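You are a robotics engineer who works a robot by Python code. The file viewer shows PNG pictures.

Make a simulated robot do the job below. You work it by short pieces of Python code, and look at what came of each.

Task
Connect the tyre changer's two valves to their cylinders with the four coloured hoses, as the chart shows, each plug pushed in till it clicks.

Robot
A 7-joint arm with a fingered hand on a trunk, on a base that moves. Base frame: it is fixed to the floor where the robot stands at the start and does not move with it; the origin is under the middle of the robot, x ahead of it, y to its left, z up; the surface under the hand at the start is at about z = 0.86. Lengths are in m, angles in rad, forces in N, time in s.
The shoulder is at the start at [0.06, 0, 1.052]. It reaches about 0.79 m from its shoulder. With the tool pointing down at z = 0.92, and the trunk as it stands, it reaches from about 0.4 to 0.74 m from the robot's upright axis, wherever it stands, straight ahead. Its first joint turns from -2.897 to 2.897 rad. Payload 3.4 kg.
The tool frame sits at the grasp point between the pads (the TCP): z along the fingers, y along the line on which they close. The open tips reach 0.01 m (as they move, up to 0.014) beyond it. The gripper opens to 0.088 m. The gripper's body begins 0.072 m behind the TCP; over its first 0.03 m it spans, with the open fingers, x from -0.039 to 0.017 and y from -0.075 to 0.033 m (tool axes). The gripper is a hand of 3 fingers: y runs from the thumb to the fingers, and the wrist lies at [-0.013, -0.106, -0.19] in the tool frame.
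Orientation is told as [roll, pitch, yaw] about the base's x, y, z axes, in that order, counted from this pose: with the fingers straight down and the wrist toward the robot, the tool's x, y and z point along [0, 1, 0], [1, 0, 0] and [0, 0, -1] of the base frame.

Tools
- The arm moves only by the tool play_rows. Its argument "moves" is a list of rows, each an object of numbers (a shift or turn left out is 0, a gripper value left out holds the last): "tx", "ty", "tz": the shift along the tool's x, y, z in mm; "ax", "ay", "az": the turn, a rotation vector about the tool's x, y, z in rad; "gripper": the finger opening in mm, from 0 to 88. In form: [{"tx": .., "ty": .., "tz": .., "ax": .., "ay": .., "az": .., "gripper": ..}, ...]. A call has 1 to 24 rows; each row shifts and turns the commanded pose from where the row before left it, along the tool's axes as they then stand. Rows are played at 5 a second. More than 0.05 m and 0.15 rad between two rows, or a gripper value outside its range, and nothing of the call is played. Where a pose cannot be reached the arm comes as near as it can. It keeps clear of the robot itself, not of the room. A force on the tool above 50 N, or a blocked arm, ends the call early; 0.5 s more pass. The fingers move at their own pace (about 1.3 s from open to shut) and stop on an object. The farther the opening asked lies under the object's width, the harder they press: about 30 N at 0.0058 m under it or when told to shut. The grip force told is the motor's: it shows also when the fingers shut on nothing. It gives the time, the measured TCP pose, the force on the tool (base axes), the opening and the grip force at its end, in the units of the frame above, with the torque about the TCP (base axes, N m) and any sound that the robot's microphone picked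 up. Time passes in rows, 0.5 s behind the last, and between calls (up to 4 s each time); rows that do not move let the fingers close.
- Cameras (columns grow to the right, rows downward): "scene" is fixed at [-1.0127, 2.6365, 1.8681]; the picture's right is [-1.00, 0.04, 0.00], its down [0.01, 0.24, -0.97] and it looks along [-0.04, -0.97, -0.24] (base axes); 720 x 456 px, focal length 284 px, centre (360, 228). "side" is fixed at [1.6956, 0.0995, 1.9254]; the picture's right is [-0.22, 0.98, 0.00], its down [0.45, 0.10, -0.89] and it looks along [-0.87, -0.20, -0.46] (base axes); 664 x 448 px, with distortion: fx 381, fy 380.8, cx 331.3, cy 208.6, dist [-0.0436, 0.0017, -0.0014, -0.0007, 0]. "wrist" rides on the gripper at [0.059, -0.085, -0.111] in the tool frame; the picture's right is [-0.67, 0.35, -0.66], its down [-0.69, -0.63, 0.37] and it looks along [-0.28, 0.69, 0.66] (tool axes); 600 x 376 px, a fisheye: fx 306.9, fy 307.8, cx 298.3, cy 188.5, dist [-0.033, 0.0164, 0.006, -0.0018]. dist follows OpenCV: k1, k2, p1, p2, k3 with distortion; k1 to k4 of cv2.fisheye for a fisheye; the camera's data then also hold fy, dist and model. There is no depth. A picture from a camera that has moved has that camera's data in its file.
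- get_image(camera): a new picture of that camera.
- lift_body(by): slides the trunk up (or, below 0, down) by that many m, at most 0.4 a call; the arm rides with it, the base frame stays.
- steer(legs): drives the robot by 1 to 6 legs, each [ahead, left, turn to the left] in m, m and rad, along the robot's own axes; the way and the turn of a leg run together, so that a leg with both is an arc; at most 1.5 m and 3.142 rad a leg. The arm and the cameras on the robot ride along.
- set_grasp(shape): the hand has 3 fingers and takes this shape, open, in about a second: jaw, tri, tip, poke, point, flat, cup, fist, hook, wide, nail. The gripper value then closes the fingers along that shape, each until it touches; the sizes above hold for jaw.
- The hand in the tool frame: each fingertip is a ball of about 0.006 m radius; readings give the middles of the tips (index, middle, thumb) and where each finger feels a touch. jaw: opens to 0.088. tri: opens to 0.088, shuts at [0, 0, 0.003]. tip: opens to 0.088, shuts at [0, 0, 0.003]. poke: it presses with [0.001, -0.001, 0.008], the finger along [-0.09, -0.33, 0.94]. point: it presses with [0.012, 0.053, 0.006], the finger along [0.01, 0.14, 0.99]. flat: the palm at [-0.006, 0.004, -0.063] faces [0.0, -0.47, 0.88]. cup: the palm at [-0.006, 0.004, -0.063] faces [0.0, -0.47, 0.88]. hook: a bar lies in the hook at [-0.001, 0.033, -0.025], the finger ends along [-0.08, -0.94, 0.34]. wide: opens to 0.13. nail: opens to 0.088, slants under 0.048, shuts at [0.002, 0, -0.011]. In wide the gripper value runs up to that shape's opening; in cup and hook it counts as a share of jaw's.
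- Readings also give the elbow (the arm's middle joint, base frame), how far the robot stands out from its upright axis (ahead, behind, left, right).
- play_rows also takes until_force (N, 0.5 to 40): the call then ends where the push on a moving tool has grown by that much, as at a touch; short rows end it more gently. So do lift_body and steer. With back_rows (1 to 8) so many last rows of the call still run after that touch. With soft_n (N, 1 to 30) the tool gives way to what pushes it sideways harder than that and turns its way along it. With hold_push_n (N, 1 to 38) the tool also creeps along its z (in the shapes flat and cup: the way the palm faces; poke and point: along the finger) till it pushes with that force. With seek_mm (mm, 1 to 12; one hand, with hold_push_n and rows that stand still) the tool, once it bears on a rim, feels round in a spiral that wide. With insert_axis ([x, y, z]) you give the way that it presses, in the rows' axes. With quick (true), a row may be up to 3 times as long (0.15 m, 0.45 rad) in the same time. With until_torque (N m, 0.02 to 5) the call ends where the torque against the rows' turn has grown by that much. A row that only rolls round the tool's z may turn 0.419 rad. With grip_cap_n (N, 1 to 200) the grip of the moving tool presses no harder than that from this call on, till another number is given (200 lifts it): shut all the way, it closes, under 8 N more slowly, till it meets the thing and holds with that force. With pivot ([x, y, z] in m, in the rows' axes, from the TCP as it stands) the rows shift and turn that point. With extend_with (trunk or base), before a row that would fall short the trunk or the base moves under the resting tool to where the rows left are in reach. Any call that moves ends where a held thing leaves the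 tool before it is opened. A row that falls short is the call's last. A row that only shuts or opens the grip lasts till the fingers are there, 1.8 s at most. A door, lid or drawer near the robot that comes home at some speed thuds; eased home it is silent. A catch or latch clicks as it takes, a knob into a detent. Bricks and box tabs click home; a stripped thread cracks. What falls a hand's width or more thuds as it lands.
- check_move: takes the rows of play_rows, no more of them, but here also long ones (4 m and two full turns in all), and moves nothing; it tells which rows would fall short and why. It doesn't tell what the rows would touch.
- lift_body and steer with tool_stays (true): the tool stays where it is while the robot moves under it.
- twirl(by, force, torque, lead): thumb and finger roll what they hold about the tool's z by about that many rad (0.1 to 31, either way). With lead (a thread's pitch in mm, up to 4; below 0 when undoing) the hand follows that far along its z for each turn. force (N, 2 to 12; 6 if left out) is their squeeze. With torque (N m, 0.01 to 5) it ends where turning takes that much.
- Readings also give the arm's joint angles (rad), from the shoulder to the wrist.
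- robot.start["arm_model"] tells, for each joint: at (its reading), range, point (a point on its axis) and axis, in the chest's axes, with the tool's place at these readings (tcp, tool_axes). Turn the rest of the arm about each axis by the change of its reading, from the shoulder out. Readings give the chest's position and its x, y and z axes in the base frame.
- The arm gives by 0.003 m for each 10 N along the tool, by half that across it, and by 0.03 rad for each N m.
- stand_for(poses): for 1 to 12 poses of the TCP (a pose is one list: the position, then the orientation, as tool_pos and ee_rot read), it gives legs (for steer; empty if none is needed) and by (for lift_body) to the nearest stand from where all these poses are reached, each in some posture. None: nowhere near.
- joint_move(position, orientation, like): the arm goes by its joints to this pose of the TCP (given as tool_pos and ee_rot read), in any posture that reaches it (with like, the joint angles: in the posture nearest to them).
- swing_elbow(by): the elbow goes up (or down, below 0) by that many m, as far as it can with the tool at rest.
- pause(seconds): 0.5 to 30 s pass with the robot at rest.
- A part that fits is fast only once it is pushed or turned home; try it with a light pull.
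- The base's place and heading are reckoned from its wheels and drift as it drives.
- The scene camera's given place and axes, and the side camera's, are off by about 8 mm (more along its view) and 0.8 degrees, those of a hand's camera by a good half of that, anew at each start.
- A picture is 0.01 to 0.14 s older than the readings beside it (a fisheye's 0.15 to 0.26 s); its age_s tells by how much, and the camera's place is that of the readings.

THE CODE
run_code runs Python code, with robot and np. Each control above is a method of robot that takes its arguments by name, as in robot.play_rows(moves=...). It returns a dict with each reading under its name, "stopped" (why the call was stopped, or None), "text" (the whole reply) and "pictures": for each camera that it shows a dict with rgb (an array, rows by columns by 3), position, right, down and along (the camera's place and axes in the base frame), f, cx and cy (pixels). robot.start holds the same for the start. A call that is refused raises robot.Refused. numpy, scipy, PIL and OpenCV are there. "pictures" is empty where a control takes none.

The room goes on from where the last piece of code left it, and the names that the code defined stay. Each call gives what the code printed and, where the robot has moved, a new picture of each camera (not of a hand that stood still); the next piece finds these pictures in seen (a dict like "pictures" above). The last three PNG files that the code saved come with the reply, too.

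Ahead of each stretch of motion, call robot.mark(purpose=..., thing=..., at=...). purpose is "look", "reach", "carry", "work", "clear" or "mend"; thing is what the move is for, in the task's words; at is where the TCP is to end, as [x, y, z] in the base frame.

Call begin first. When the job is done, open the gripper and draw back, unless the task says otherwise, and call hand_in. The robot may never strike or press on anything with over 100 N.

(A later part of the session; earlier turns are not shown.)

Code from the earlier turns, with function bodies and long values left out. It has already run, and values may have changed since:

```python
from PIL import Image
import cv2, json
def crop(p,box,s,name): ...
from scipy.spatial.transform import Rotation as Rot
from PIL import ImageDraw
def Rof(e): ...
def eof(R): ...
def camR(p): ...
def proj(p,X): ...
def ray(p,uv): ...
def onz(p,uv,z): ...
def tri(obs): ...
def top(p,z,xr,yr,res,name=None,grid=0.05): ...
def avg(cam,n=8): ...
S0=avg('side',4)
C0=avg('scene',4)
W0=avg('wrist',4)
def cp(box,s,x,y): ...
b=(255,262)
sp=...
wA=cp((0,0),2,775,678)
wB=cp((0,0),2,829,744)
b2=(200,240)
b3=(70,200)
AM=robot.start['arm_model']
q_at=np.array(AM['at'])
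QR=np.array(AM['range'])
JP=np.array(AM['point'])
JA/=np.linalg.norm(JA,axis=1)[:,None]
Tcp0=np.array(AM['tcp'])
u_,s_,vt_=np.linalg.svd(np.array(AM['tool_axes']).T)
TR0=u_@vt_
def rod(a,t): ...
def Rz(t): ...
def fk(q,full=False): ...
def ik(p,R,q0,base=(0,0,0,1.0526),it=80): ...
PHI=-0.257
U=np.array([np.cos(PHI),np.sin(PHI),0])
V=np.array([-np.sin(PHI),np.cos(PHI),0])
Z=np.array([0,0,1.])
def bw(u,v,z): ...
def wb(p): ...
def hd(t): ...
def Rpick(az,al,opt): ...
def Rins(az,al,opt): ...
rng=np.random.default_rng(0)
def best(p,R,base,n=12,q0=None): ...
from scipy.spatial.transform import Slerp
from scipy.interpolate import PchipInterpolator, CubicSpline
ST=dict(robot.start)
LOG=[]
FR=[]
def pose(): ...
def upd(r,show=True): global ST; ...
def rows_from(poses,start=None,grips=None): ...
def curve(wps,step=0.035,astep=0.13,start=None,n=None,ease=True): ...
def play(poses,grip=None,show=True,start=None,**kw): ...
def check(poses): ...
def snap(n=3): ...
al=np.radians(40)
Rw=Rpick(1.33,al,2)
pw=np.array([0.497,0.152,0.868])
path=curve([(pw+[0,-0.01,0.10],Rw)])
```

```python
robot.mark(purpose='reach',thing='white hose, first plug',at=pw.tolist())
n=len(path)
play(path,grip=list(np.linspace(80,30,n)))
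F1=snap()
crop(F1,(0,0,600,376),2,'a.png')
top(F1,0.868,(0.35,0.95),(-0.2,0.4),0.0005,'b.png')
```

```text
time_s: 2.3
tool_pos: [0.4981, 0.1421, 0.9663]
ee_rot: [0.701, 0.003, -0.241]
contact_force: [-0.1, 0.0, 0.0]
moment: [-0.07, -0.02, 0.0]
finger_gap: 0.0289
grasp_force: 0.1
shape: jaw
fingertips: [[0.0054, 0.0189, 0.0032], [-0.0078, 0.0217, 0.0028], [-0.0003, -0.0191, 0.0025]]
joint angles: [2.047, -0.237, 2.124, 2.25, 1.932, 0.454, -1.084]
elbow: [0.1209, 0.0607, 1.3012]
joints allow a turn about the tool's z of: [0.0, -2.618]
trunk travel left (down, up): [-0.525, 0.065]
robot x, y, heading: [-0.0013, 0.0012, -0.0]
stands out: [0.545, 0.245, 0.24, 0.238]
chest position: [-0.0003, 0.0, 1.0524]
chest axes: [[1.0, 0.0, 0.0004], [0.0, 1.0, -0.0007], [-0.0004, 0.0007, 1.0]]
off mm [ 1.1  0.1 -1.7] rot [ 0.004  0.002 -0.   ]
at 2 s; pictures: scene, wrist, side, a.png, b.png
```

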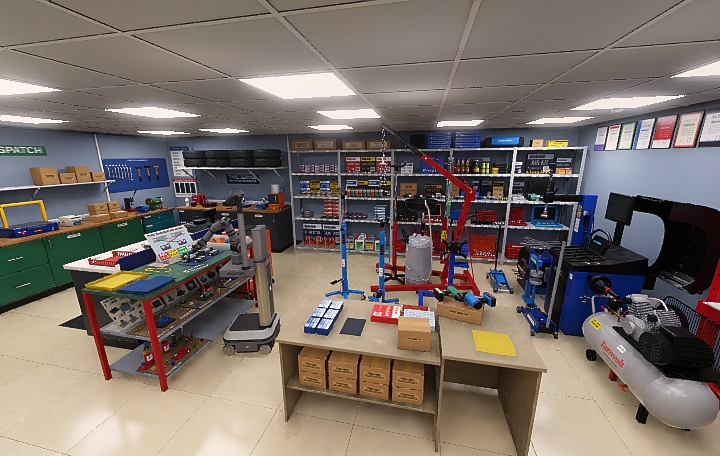

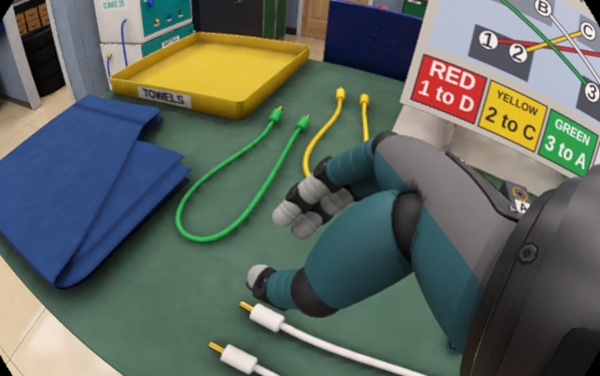

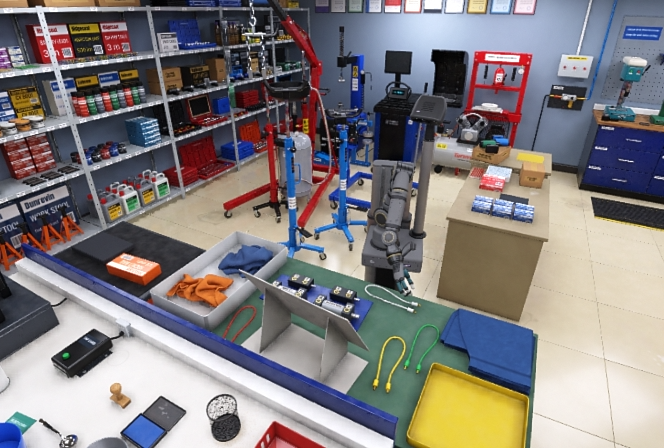

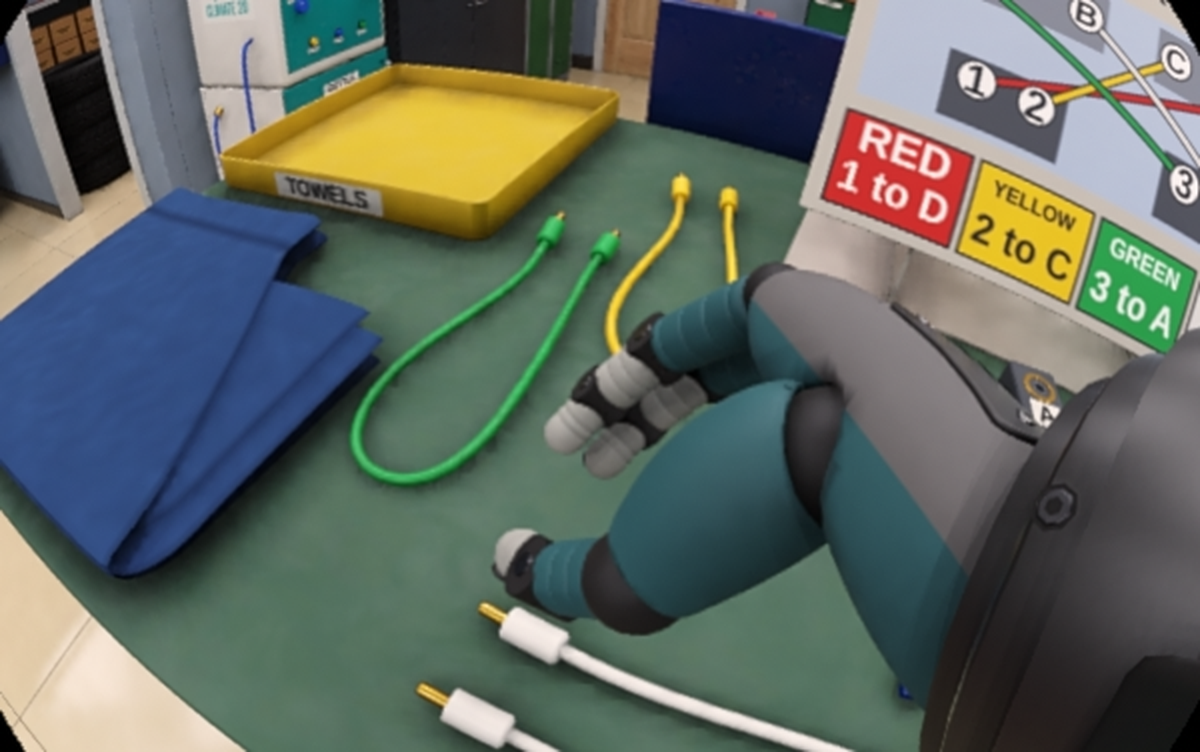

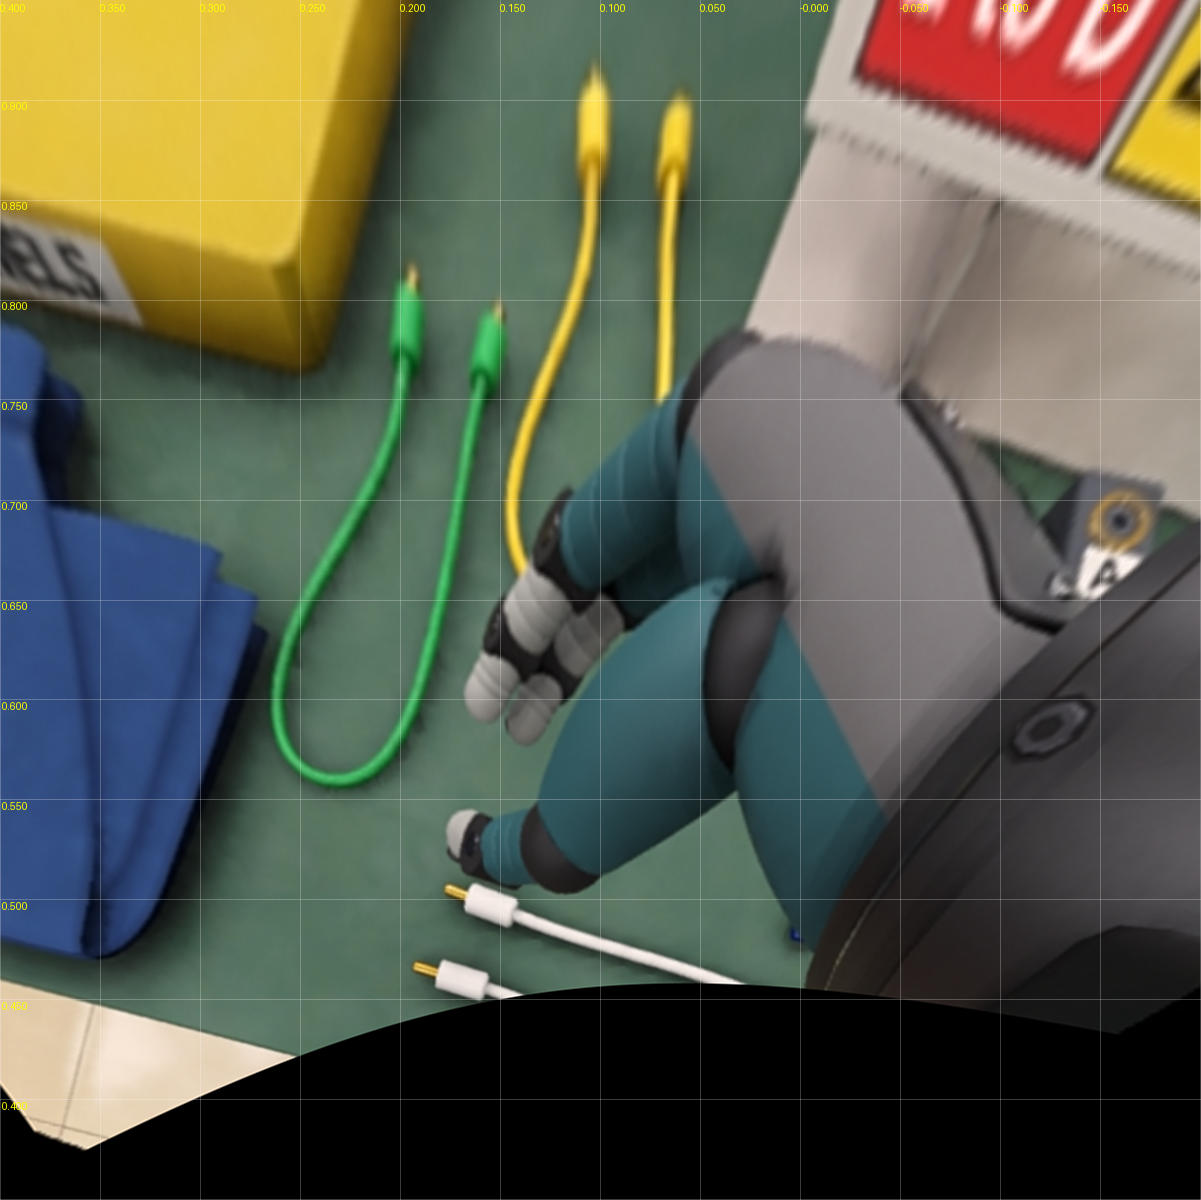

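```python
for f in FR:
    print(np.round(f['tR'].T@(f['position']-f['tp']),4), np.round(camR(f)@f['tR'],4).tolist())
def toolcam(f):
    g=dict(f); g['position']=f['tR'].T@(f['position']-f['tp']); M=camR(f)@f['tR']; g['right'],g['down'],g['along']=M; return g
def show(f,box,s,name,pts=(),circles=(),lines=()):
    im=Image.fromarray(f['rgb']).crop(box); im=im.resize((im.width*s,im.height*s),Image.BICUBIC); d=ImageDraw.Draw(im)
    T=lambda uv:((uv[0]-box[0]+.5)*s-.5,(uv[1]-box[1]+.5)*s-.5)
    for X in pts:
        x,y=T(proj(f,X)); d.line([(x-5,y),(x+5,y)],fill=(255,0,255)); d.line([(x,y-5),(x,y+5)],fill=(255,0,255))
    for X,r in circles:
        X=np.array(X); w=X-f['position']; w/=np.linalg.norm(w); a=np.cross(w,[.3,.5,.8]); a/=np.linalg.norm(a); b=np.cross(w,a)
        d.line([T(proj(f,X+r*(a*np.cos(t)+b*np.sin(t)))) for t in np.linspace(0,6.283,40)],fill=(255,0,0))
    for L in lines: d.line([T(q) for q in proj(f,np.array(L))],fill=(0,255,255))
    if name: im.save(name)
    return im
for f,nm,box in ((FR[0],'a.png',(200,140,400,370)),(FR[1],'b.png',(200,140,400,370))):
    show(toolcam(f),box,5,nm,circles=[(t,0.006) for t in f['st']['fingertips']],pts=[[0,0,0]])
# the hand laid onto the tool plane x=0
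g=toolcam(FR[1]); ys=np.arange(-0.08,0.08,0.0002); zs=np.arange(-0.1,0.03,0.0002); Zz,Yy=np.meshgrid(zs,ys,indexing='ij')
uv=proj(g,np.stack([0*Yy+0.002,Yy,Zz],-1)).astype(np.float32); im=Image.fromarray(cv2.remap(g['rgb'],uv[...,0],uv[...,1],cv2.INTER_CUBIC)); d=ImageDraw.Draw(im,'RGBA')
for k in range(0,800,50): d.line([(k,0),(k,650)],fill=(255,255,255,70)); d.text((k,0),'%d'%(k/5-80)); d.line([(0,k),(800,k)],fill=(255,255,255,70)); d.text((0,k),'%d'%(k/5-100))
im.save('c.png')
```

```text
[ 0.0579 -0.0829 -0.1111] [[-0.6701, 0.3508, -0.6542], [-0.686, -0.6294, 0.3652], [-0.2836, 0.6934, 0.6624]]
[ 0.0592 -0.0848 -0.1132] [[-0.6705, 0.3468, -0.6558], [-0.6844, -0.6304, 0.3664], [-0.2864, 0.6945, 0.6601]]
at 2 s; pictures: a.png, b.png, c.png
```

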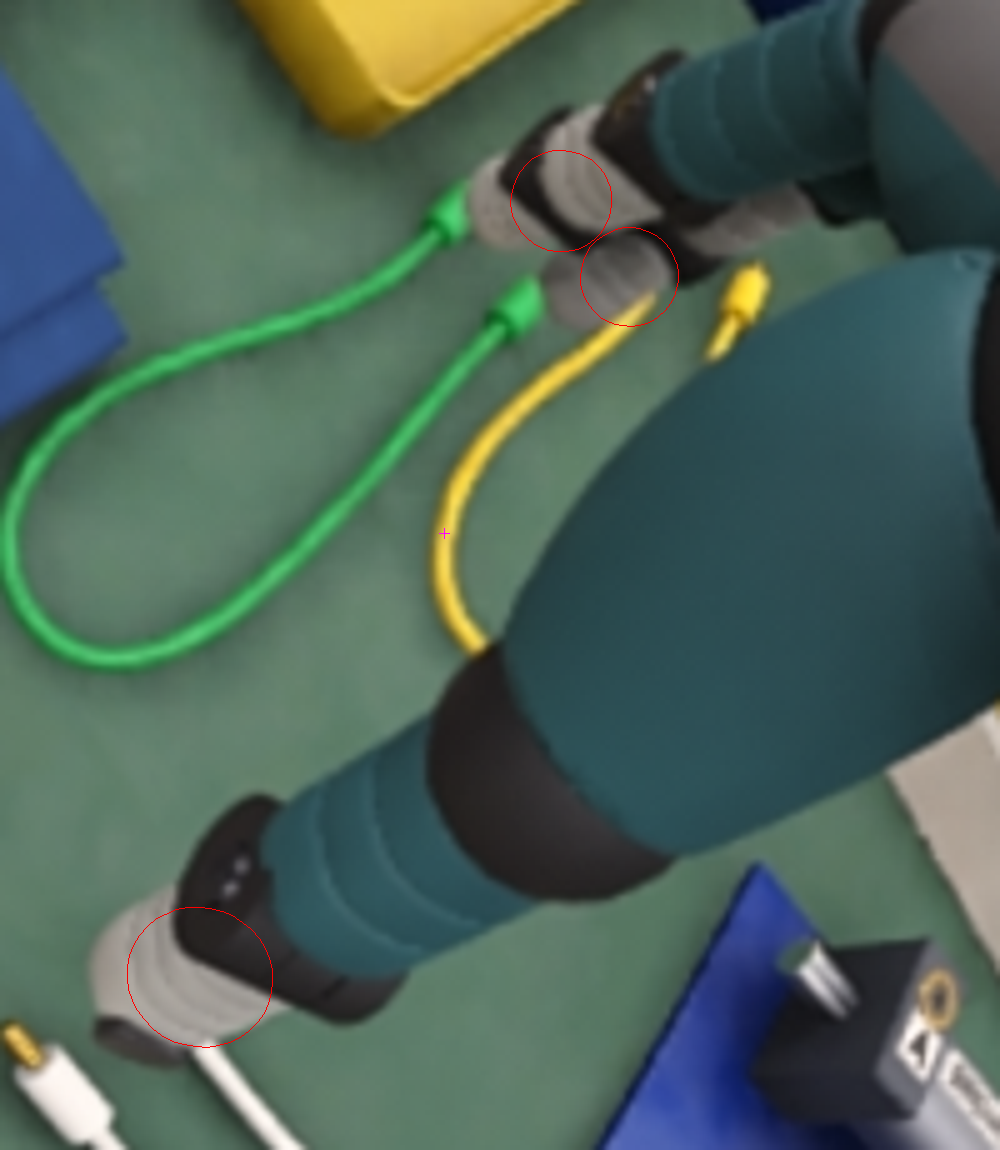

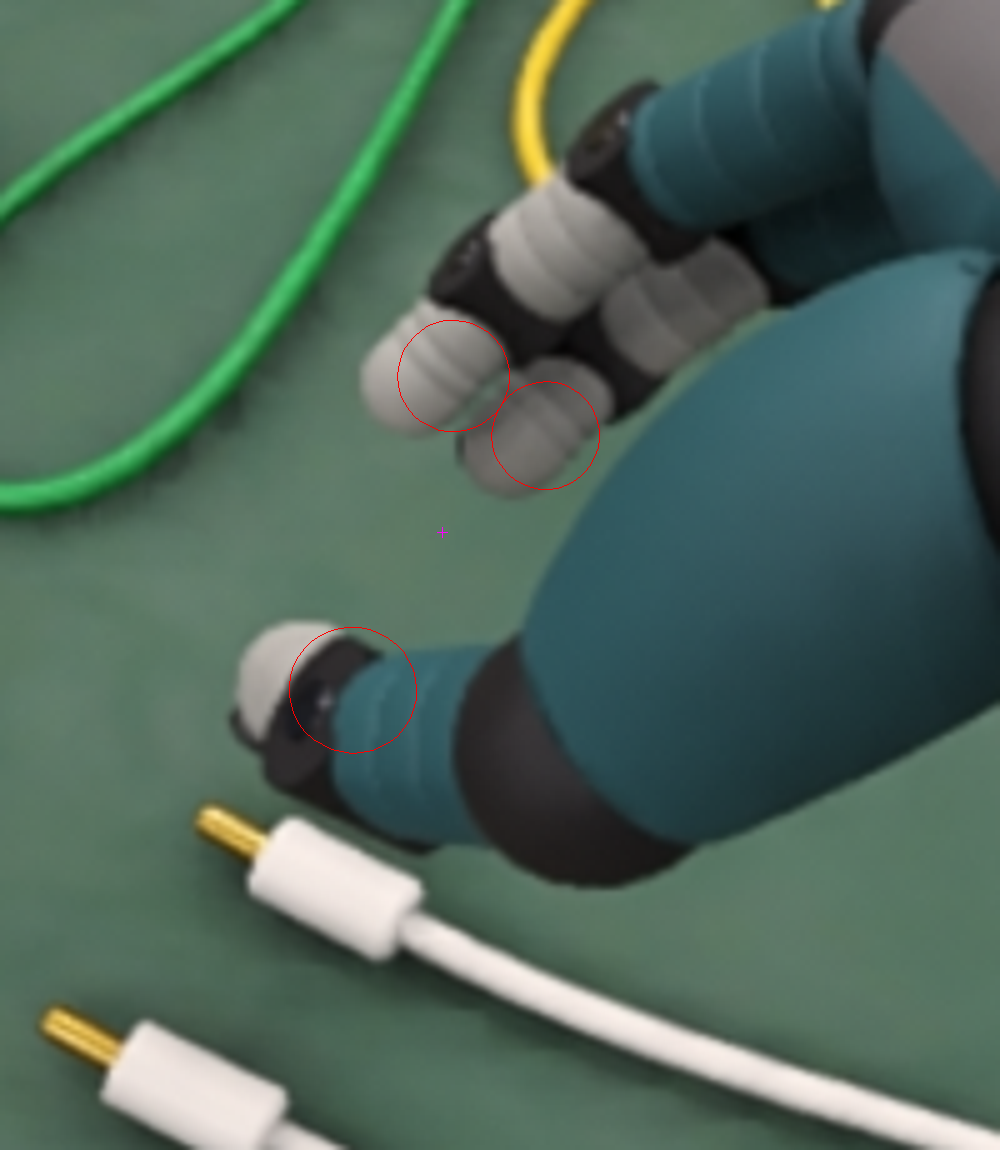

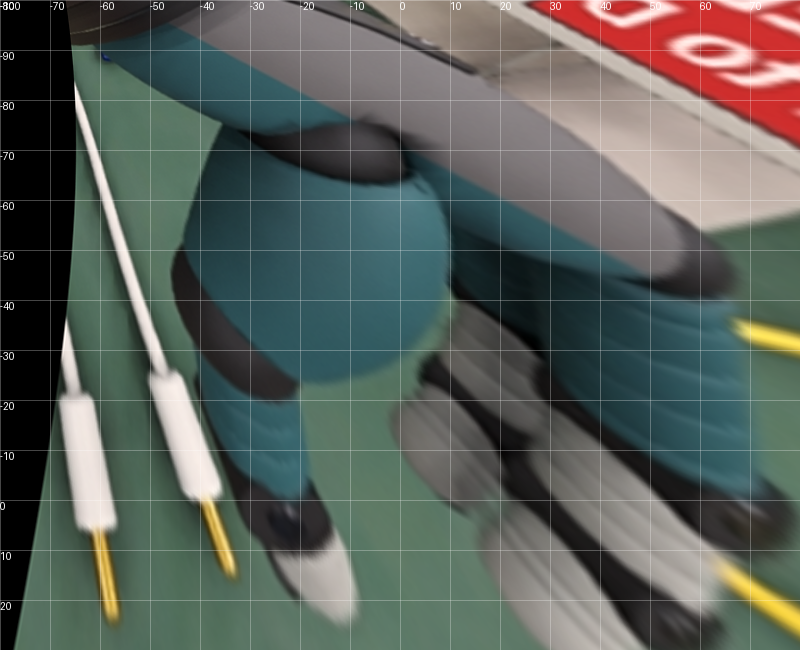

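```python
def handmask(f):
    m=np.full((376,600),255,np.uint8)
    poly=np.array([(600,150),(560,170),(525,200),(490,165),(440,140),(385,124),(365,130),(320,148),(290,165),(262,205),(262,240),(235,262),(235,305),(208,322),(208,358),(250,360),(300,335),(345,322),(415,285),(440,355),(450,376),(600,376)])
    cv2.fillPoly(m,[poly],0)
    yy,xx=np.mgrid[:376,:600]; m[np.hypot(xx-298,yy-188)>325]=0
    return m
sift=cv2.SIFT_create(contrastThreshold=0.015,enable_precise_upscale=True)
def feats(f):
    if 'kp' not in f:
        g=cv2.cvtColor(f['rgb'],cv2.COLOR_RGB2GRAY); k,d=sift.detectAndCompute(g,handmask(f)); f['kp']=np.array([x.pt for x in k]); f['de']=d
    return f['kp'],f['de']
def match(f,g,tol=5,ratio=0.8):
    k1,d1=feats(f);k2,d2=feats(g); out=[]
    for a,b in cv2.BFMatcher().knnMatch(d1,d2,k=2):
        if a.distance<ratio*b.distance:
            X,e=tri([(f,k1[a.queryIdx]),(g,k2[a.trainIdx])])
            if max(np.abs(e[0]).max(),np.abs(e[1]).max())<tol and (X-f['position'])@ray(f,k1[a.queryIdx])>0.05: out.append((k1[a.queryIdx],k2[a.trainIdx],X,e))
    return out
M=match(FR[0],FR[1]); print(len(M))
for m in M: print(np.round(m[0],1),np.round(m[1],1),np.round(m[2],3),m[3])
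show(FR[0],(170,160,440,376),5,'a.png'); show(FR[1],(190,260,340,376),8,'b.png'); show(FR[1],(250,70,550,220),5,'c.png')
```

```text
34
[129.1 230.4] [ 76.1 238.9] [0.516 0.341 0.888] [array([ 0.6, -0.5]), array([-0.4,  0.8])]
[204.5 252.9] [192.4 233.3] [0.578 0.246 0.849] [array([ 0.3, -0.2]), array([-0.2,  0.5])]
[205.   68.3] [135.9  91.7] [0.807 0.443 0.882] [array([ 1.3, -0.5]), array([-0.8,  1.2])]
[205.6 214. ] [167.2 186.3] [0.608 0.281 0.878] [array([ 0.8, -0.4]), array([-0.6,  1. ])]
[208.4  83.5] [147.6 100.2] [0.803 0.419 0.867] [array([ 1.6, -0.6]), array([-1. ,  1.5])]
[210.6 263. ] [192.4 233.3] [0.563 0.236 0.869] [array([ 0.5, -0.3]), array([-0.4,  0.8])]
[213.6  76.1] [145.1  89.8] [0.803 0.421 0.887] [array([ 1.6, -0.5]), array([-1. ,  1.5])]
[217.9  97.6] [159.2 102.6] [0.791 0.388 0.871] [array([ 1.3, -0.5]), array([-0.8,  1.3])]
[222.5  99.6] [159.6  99.9] [0.781 0.379 0.882] [array([ 0.7, -0.3]), array([-0.5,  0.7])]
[223. 365.] [259.7 362.4] [0.459 0.154 0.869] [array([ 0.3, -0.4]), array([-0.3,  0.9])]
[223.6  87.6] [156.7  89.8] [0.797 0.393 0.891] [array([ 1.6, -0.5]), array([-1. ,  1.5])]
[226.2  96.9] [162.6  94.5] [0.789 0.378 0.887] [array([ 1.4, -0.5]), array([-0.9,  1.3])]
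[231.8 103.6] [171.   95.6] [0.79  0.363 0.885] [array([ 1.4, -0.5]), array([-0.9,  1.3])]
[233.5 108. ] [175.1  98.6] [0.79  0.356 0.88 ] [array([ 1.1, -0.4]), array([-0.7,  1.1])]
[236.3 110.5] [177.9  96.2] [0.786 0.349 0.886] [array([ 1.8, -0.6]), array([-1.1,  1.7])]
[243.  125.8] [192.4 104.4] [0.781 0.323 0.876] [array([ 1.3, -0.4]), array([-0.9,  1.3])]
[245.  115.4] [186.4  92.9] [0.785 0.333 0.892] [array([ 1.7, -0.5]), array([-1.1,  1.6])]
[247.7 121.9] [193.3  96.5] [0.785 0.322 0.887] [array([ 1.7, -0.5]), array([-1.1,  1.6])]
[251.6  33.9] [178.6  54.1] [1.02  0.464 0.871] [array([ 1. , -0.3]), array([-0.6,  0.9])]
[284.1  32.6] [207.8  33.1] [1.095 0.42  0.898] [array([ 1.6, -0.3]), array([-1. ,  1.3])]
[297.4  50.1] [230.4  35.2] [1.097 0.365 0.891] [array([ 2.2, -0.3]), array([-1.4,  1.8])]
[306.3  62.5] [230.4  35.2] [1.009 0.331 0.923] [array([-0.9,  0.2]), array([ 0.5, -0.8])]
[319.   75.3] [253.1  35. ] [1.029 0.289 0.917] [array([ 0.2, -0. ]), array([-0.1,  0.2])]
[325.8  16. ] [291.2  35.6] [4.039 0.585 0.079] [array([1.9, 0.1]), array([-1.4,  1.2])]
[330.2  13.5] [291.8  30.9] [3.994 0.573 0.154] [array([1.6, 0. ]), array([-1.2,  1.1])]
[331.    5.7] [285.6  24.5] [3.858 0.629 0.265] [array([ 1.3, -0. ]), array([-0.9,  0.9])]
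[334.1   9.3] [292.5  25.9] [4.204 0.594 0.168] [array([1.7, 0. ]), array([-1.2,  1.1])]
[335.6  22.5] [302.5  34.5] [4.103 0.453 0.092] [array([1.5, 0. ]), array([-1.1,  1. ])]
[343.2 135.1] [326.9  63.6] [1.043 0.134 0.857] [array([ 2.2, -0.2]), array([-1.7,  1.9])]
[356.5  12.3] [309.8  11.7] [3.937 0.382 0.423] [array([2.1, 0.2]), array([-1.6,  1.3])]
[358.8  22.5] [318.   18.1] [3.919 0.279 0.362] [array([1.5, 0.1]), array([-1.1,  1. ])]
[409.5 292.9] [505.1 131.6] [ 0.732 -0.113  0.932] [array([1.4, 0.2]), array([-1.7,  1.1])]
[417.3 308.2] [530.7 143.9] [ 0.718 -0.154  0.931] [array([1.4, 0.3]), array([-1.7,  1. ])]
[419.9 308. ] [534.  140.1] [ 0.717 -0.155  0.938] [array([1.8, 0.5]), array([-2.3,  1.3])]
at 2 s; pictures: a.png, b.png, c.png
```

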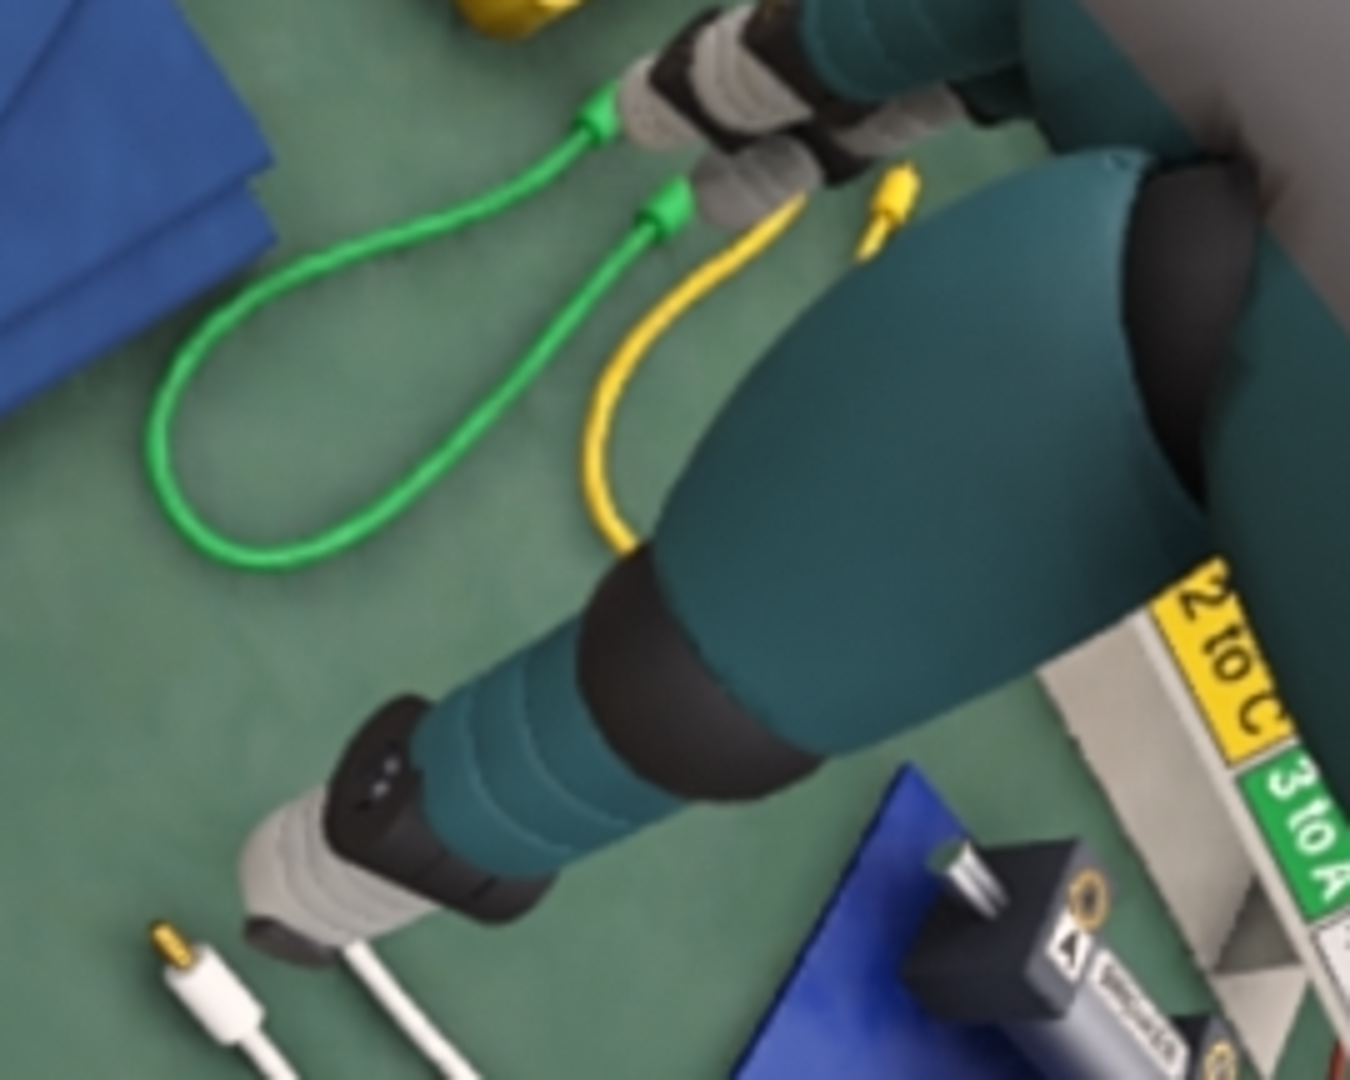

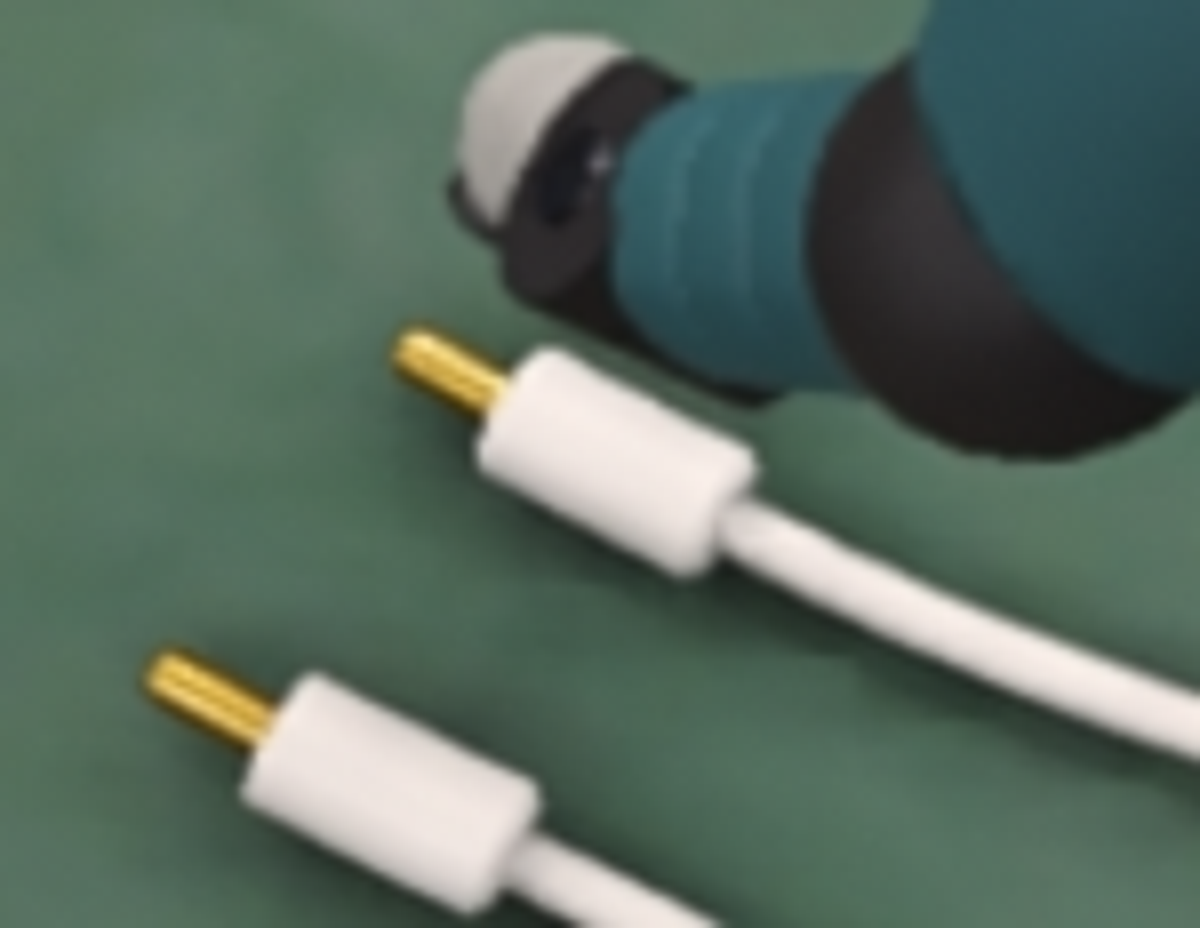

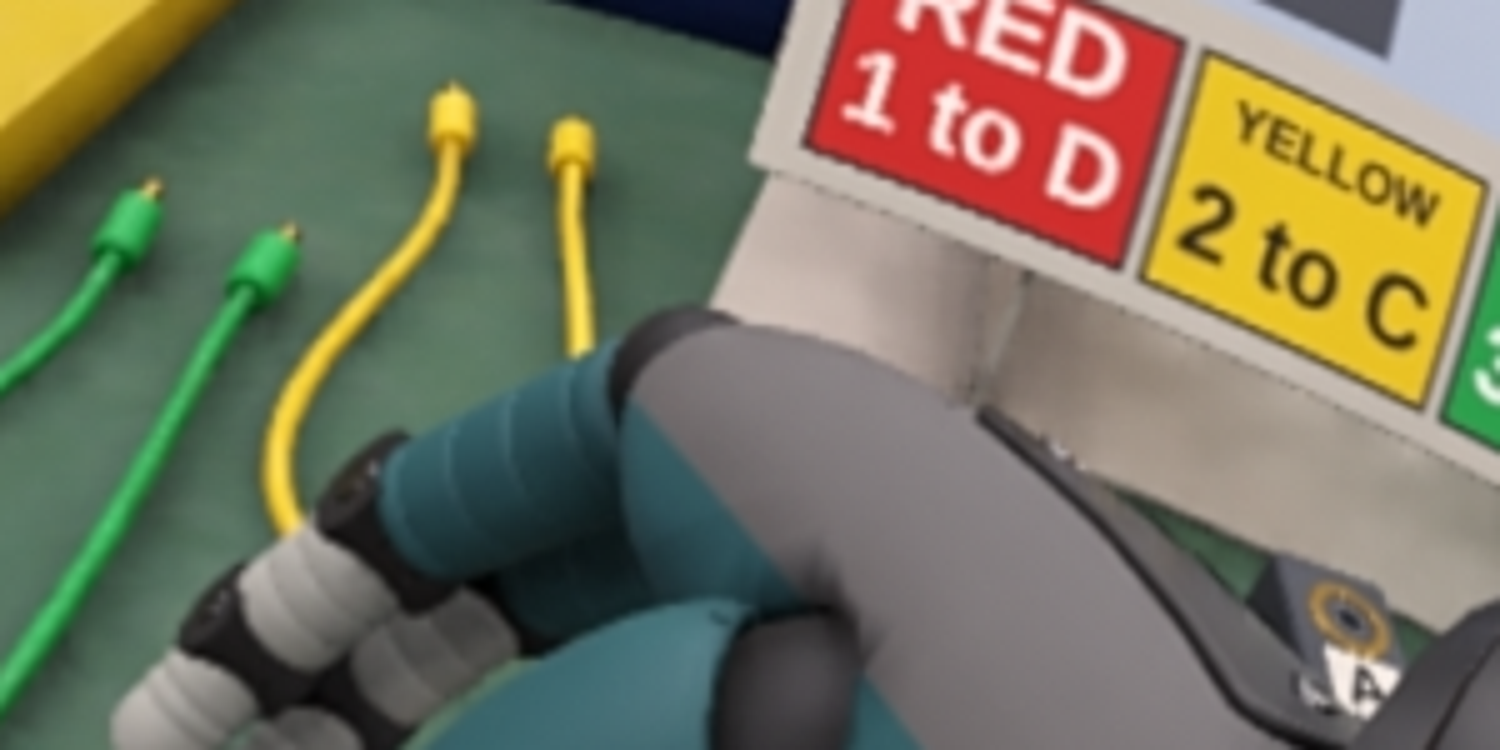

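```python
CPn=np.array([0.059,-0.085,-0.111])
for f in FR:
    s=f['st']; x,R=fk(np.array(s['joint angles'])); Cx=np.array(s['chest axes']).T
    print('fk',np.round(Cx@x+s['chest position'],4),np.round(eof(Cx@R),4),'read',f['tp'],s['ee_rot'],'cam',np.round(f['position']-f['tR']@CPn,4), f['position'])
r1=robot.get_image(camera='wrist')['pictures']['wrist']; print({k:v for k,v in r1.items() if k!='rgb'})
print({k:v for k,v in seen['wrist'].items() if k!='rgb'})
print(path[-1][0],eof(path[-1][1]))
```

```text
fk [0.4875 0.2728 1.114 ] [-0.0013 -0.003   0.0014] read [0.4858 0.2751 1.1128] [-0.002, -0.002, -0.001] cam [0.4879 0.274  1.1129] [0.4027 0.3333 1.2236]
fk [0.4986 0.1403 0.9683] [ 0.7029  0.0038 -0.2402] read [0.4981 0.1421 0.9663] [0.701, 0.003, -0.241] cam [0.498  0.1408 0.9681] [0.4095 0.1353 1.0912]
{'position': array([0.4095, 0.1353, 1.0912]), 'right': array([ 0.1137, -0.9912,  0.0677]), 'down': array([-0.6827, -0.1274, -0.7195]), 'along': array([ 0.7218,  0.0357, -0.6912]), 'f': 306.9, 'cx': 298.3, 'cy': 188.5, 'fy': 307.8, 'dist': array([-0.033 ,  0.0164,  0.006 , -0.0018]), 'model': 'fisheye', 'age_s': 0.174}
{'position': array([0.4095, 0.1353, 1.0912]), 'right': array([ 0.1137, -0.9912,  0.0677]), 'down': array([-0.6827, -0.1274, -0.7195]), 'along': array([ 0.7218,  0.0357, -0.6912]), 'f': 306.9, 'cx': 298.3, 'cy': 188.5, 'fy': 307.8, 'dist': array([-0.033 ,  0.0164,  0.006 , -0.0018]), 'model': 'fisheye', 'age_s': 0.174}
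[0.497 0.142 0.968] [ 6.98131701e-01  2.22044605e-16 -2.40796327e-01]
at 2 s; pictures: none, as the robot has not moved
```

```python
u_,s_,vt_=np.linalg.svd(np.mean([camR(f)@f['tR'] for f in FR],0)); Mn=u_@vt_
def settool(f):
    f['tR']=camR(f).T@Mn; f['tp']=f['position']-f['tR']@CPn
for f in FR: settool(f)
CAL=np.zeros(6); CUR=[FR[-1]['tp'],FR[-1]['tR']]
def pose(): return CUR[0].copy(),CUR[1].copy()
def upd(r,show=True):
    global ST
    ST={**ST,**{k:v for k,v in r.items() if k!='pictures'}}; LOG.append({k:v for k,v in r.items() if k!='pictures'})
    w=(r.get('pictures') or {}).get('wrist') or robot.get_image(camera='wrist')['pictures']['wrist']
    w=dict(w); settool(w); CUR[:]=[w['tp'],w['tR']]
    if show: print('\n'.join(l for l in r['text'].split('\n') if not l.startswith(('chest axes','stands out','shape','trunk travel','joints allow'))))
    return r
def snap(n=3):
    p=avg('wrist',n); settool(p); CUR[:]=[p['tp'],p['tR']]; p['st']=dict(ST); FR.append(p); return p
def cal(f,c=None,d=None,tool=False):
    c=CAL if c is None else c
    tp,tR=(np.zeros(3),np.eye(3)) if tool else (f['tp'],f['tR'])
    if d is not None: tp=tp+d[:3]; tR=Rot.from_rotvec(d[3:]).as_matrix()@tR
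    g={k:f[k] for k in ('rgb','f','fy','cx','cy','dist','model')}
    g['position']=tp+tR@(CPn+c[:3]); M=Mn@Rot.from_rotvec(c[3:]).as_matrix().T@tR.T; g['right'],g['down'],g['along']=M; return g
TRK=[[(0,m[0]),(1,m[1])] for m in M if m[3][0][0]>0.2 and not (abs(m[0][0]-204.5)<.2 or abs(m[0][0]-319)<.2)]
TRK.append([(0,cp((170,160),5,1087,897)),(1,cp((250,70),5,1348,619))])
TRK.append([(0,cp((170,160),5,163,934)),(1,cp((190,260),8,165,672))])
TRK.append([(0,cp((170,160),5,1233,762)),(1,cp((250,70),5,1421,408))])
TIPS=[(1,np.array(FR[1]['st']['fingertips'][0]),cp((200,140),5,416,380)),(1,np.array(FR[1]['st']['fingertips'][1]),cp((200,140),5,513,443)),(1,np.array(FR[1]['st']['fingertips'][2]),cp((200,140),5,302,687)),
      (0,np.array(FR[0]['st']['fingertips'][2]),cp((200,140),5,165,975)),(0,np.array(FR[0]['st']['fingertips'][1]),cp((200,140),5,592,282)),(0,np.array(FR[0]['st']['fingertips'][0]),cp((200,140),5,520,200))]
from scipy.sparse import lil_matrix
def BA(TRK,tipw=0.5,sp=0.0003,sr=0.0007,verbose=True):
    fs=sorted({i for t in TRK for i,_ in t}); fi={k:i for i,k in enumerate(fs)}
    X0=np.array([tri([(cal(FR[i]),uv) for i,uv in t])[0] for t in TRK])
    by={k:([],[]) for k in fs}
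    for j,t in enumerate(TRK):
        for i,uv in t: by[i][0].append(j); by[i][1].append(uv)
    nF=len(fs); o=6+6*nF
    def res(x):
        c=x[:6]; D=x[6:o].reshape(-1,6); X=x[o:].reshape(-1,3)
        r=[c/[.004,.004,.004,.008,.008,.008],(D/[sp,sp,sp,sr,sr,sr]).ravel()]
        for k in fs:
            e=(proj(cal(FR[k],c,D[fi[k]]),X[by[k][0]])-by[k][1]).ravel()/0.4
            r.append(np.sign(e)*np.sqrt(2*np.log1p(e*e/2)))
        for k,t,uv in TIPS: r.append((proj(cal(FR[k],c,tool=True),t)-uv)*tipw)
        return np.concatenate(r)
    x0=np.r_[CAL,np.zeros(6*nF),X0.ravel()]; m=len(res(x0)); S=lil_matrix((m,len(x0)),dtype=int); S[:,:6]=1
    for i in range(6*nF): S[6+i,6+i]=1
    row=o
    for k in fs:
        for j in by[k][0]:
            S[row:row+2,6+6*fi[k]:12+6*fi[k]]=1; S[row:row+2,o+3*j:o+3*j+3]=1; row+=2
    from scipy.optimize._numdiff import approx_derivative, group_columns
    S=S.tocsr(); gr=group_columns(S); x=x0; lam=1e-4; r=res(x)
    for it in range(60):
        J=approx_derivative(res,x,sparsity=(S,gr),method='2-point'); H=(J.T@J).toarray(); g=J.T@r
        while lam<1e6:
            dx=-np.linalg.solve(H+lam*np.diag(np.diag(H))+1e-3*np.eye(len(x)),g); r2=res(x+dx)
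            if r2@r2<r@r: break
            lam*=10
        else: break
        dn=r@r-r2@r2; x=x+dx; r=r2; lam=max(lam/10,1e-9)
        if dn<1e-3: break
    C=np.linalg.inv(H+1e-3*np.eye(len(x)))
    if verbose:
        print('cal',np.round(x[:6]*1000,2),'sd',np.round(np.sqrt(np.diag(C)[:6])*1000,2),'cost',round(r@r,1),'n',m,len(x))
        print('frame devs',np.round(np.abs(x[6:o].reshape(-1,6)).max(0)*1000,2)); print('tips px',np.round(r[-2*len(TIPS):]/max(tipw,1e-9),1))
    return x[:6],x[o:].reshape(-1,3),dict(zip(fs,x[6:o].reshape(-1,6)))
c,X,D=BA(TRK,1e-6); print(X[-3:])
c,X,D=BA(TRK,0.3); print(X[-3:]); CAL=c
```

```text
cal [-1.33 -0.18  0.08 -2.62 -6.4  12.85] sd [2.28 3.9  3.25 4.36 6.45 2.93] cost 31.3 n 166 120
frame devs [0.01 0.01 0.01 0.08 0.14 0.01]
tips px [ 6.  -7.1  5.2 -7.6  8.8 -5.1  6.5 -6.6  4.7 -6.6  5.6 -5.3]
[[ 0.61236215 -0.0864167   0.92473144]
 [ 0.46341914  0.18754292  0.87481599]
 [ 0.7138048  -0.17486794  0.92131032]]
cal [-1.21  3.59 -2.72 -0.33 -8.79 12.18] sd [1.34 1.4  1.83 3.89 4.36 2.54] cost 34.6 n 166 120
frame devs [0.07 0.02 0.03 0.16 0.07 0.06]
tips px [ 0.2 -1.1 -0.4 -1.7  2.1  1.6 -0.7  0.2 -0.1 -1.5  0.6 -0.1]
[[ 0.61747742 -0.09068261  0.92556415]
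 [ 0.46692595  0.18531303  0.87417467]
 [ 0.71953247 -0.17928775  0.92233661]]
at 2 s; pictures: none, as the robot has not moved
```

```python
f=cal(FR[1]); 
for z in (0.868,0.874):
    tip=onz(f,cp((190,260),8,405,343),z); rear=onz(f,cp((190,260),8,722,512),z); mid=onz(f,cp((190,260),8,618,462),z)
    print(tip,rear,mid,np.linalg.norm(tip-rear),np.arctan2(*(tip-rear)[1::-1]))
AL=np.radians(40); RHO=np.radians(8); GP=np.array([0,0,0.005])
def grasp_pose(c,az,al=None,rho=None):
    R=Rpick(az,AL if al is None else al,2); a=hd(az); rho=RHO if rho is None else rho
    R1=rod(a,rho)@R
    if (R1[2,1]-R[2,1])*rho<0: R1=rod(a,-rho)@R     # fingers side up, thumb side down
    return c-R1@GP,R1
az=np.arctan2(*(tip-rear)[1::-1]); c=onz(f,cp((190,260),8,618,462),0.871)
pg,Rg=grasp_pose(c,az); print(pg,eof(Rg),Rg[2])
path=curve([(pg+[0,0,0.032],Rg)],step=0.025); r=robot.check_move(moves=rows_from(path)); print(r['text'])
if 'every row is in reach' in r['text']:
    play(path,grip=26); F=snap(); show(F,(180,180,400,376),5,'a.png')
```

```text
[0.5073929  0.17133899 0.868     ] [0.494782   0.13811112 0.868     ] [0.49843308 0.14865581 0.868     ] 0.03554048320335329 1.2080621202960118
[0.50485244 0.17028308 0.874     ] [0.49257861 0.13794332 0.874     ] [0.4961321  0.14820617 0.874     ] 0.03459056301187122 1.208062120296008
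[0.49564381 0.14561533 0.87479295] [ 0.6981317  -0.13962634 -0.36273421] [ 0.63653204  0.1391731  -0.75858935]
every row is in reach
fingertips at the last pose, as now bent (base frame): [[0.516, 0.144, 0.91], [0.516, 0.133, 0.901], [0.48, 0.153, 0.902]]
time_s: 4.5
tool_pos: [0.4977, 0.1469, 0.9064]
ee_rot: [0.695, -0.139, -0.357]
contact_force: [0.0, 0.2, 0.6]
moment: [0.01, 0.02, -0.03]
finger_gap: 0.0277
grasp_force: 0.0
fingertips: [[0.005, 0.0183, 0.003], [-0.0086, 0.0189, 0.0029], [-0.0003, -0.0191, 0.0025]]
joint angles: [1.887, -0.588, 2.086, 2.365, 2.714, 0.667, -1.518]
elbow: [0.1365, 0.141, 1.2585]
robot x, y, heading: [-0.0013, 0.0012, -0.0]
chest position: [-0.0003, 0.0002, 1.0523]
off mm [-0.6 -0.3  0.8] rot [-0.003  0.001  0.004]
at 5 s; pictures: scene, wrist, side, a.png
```

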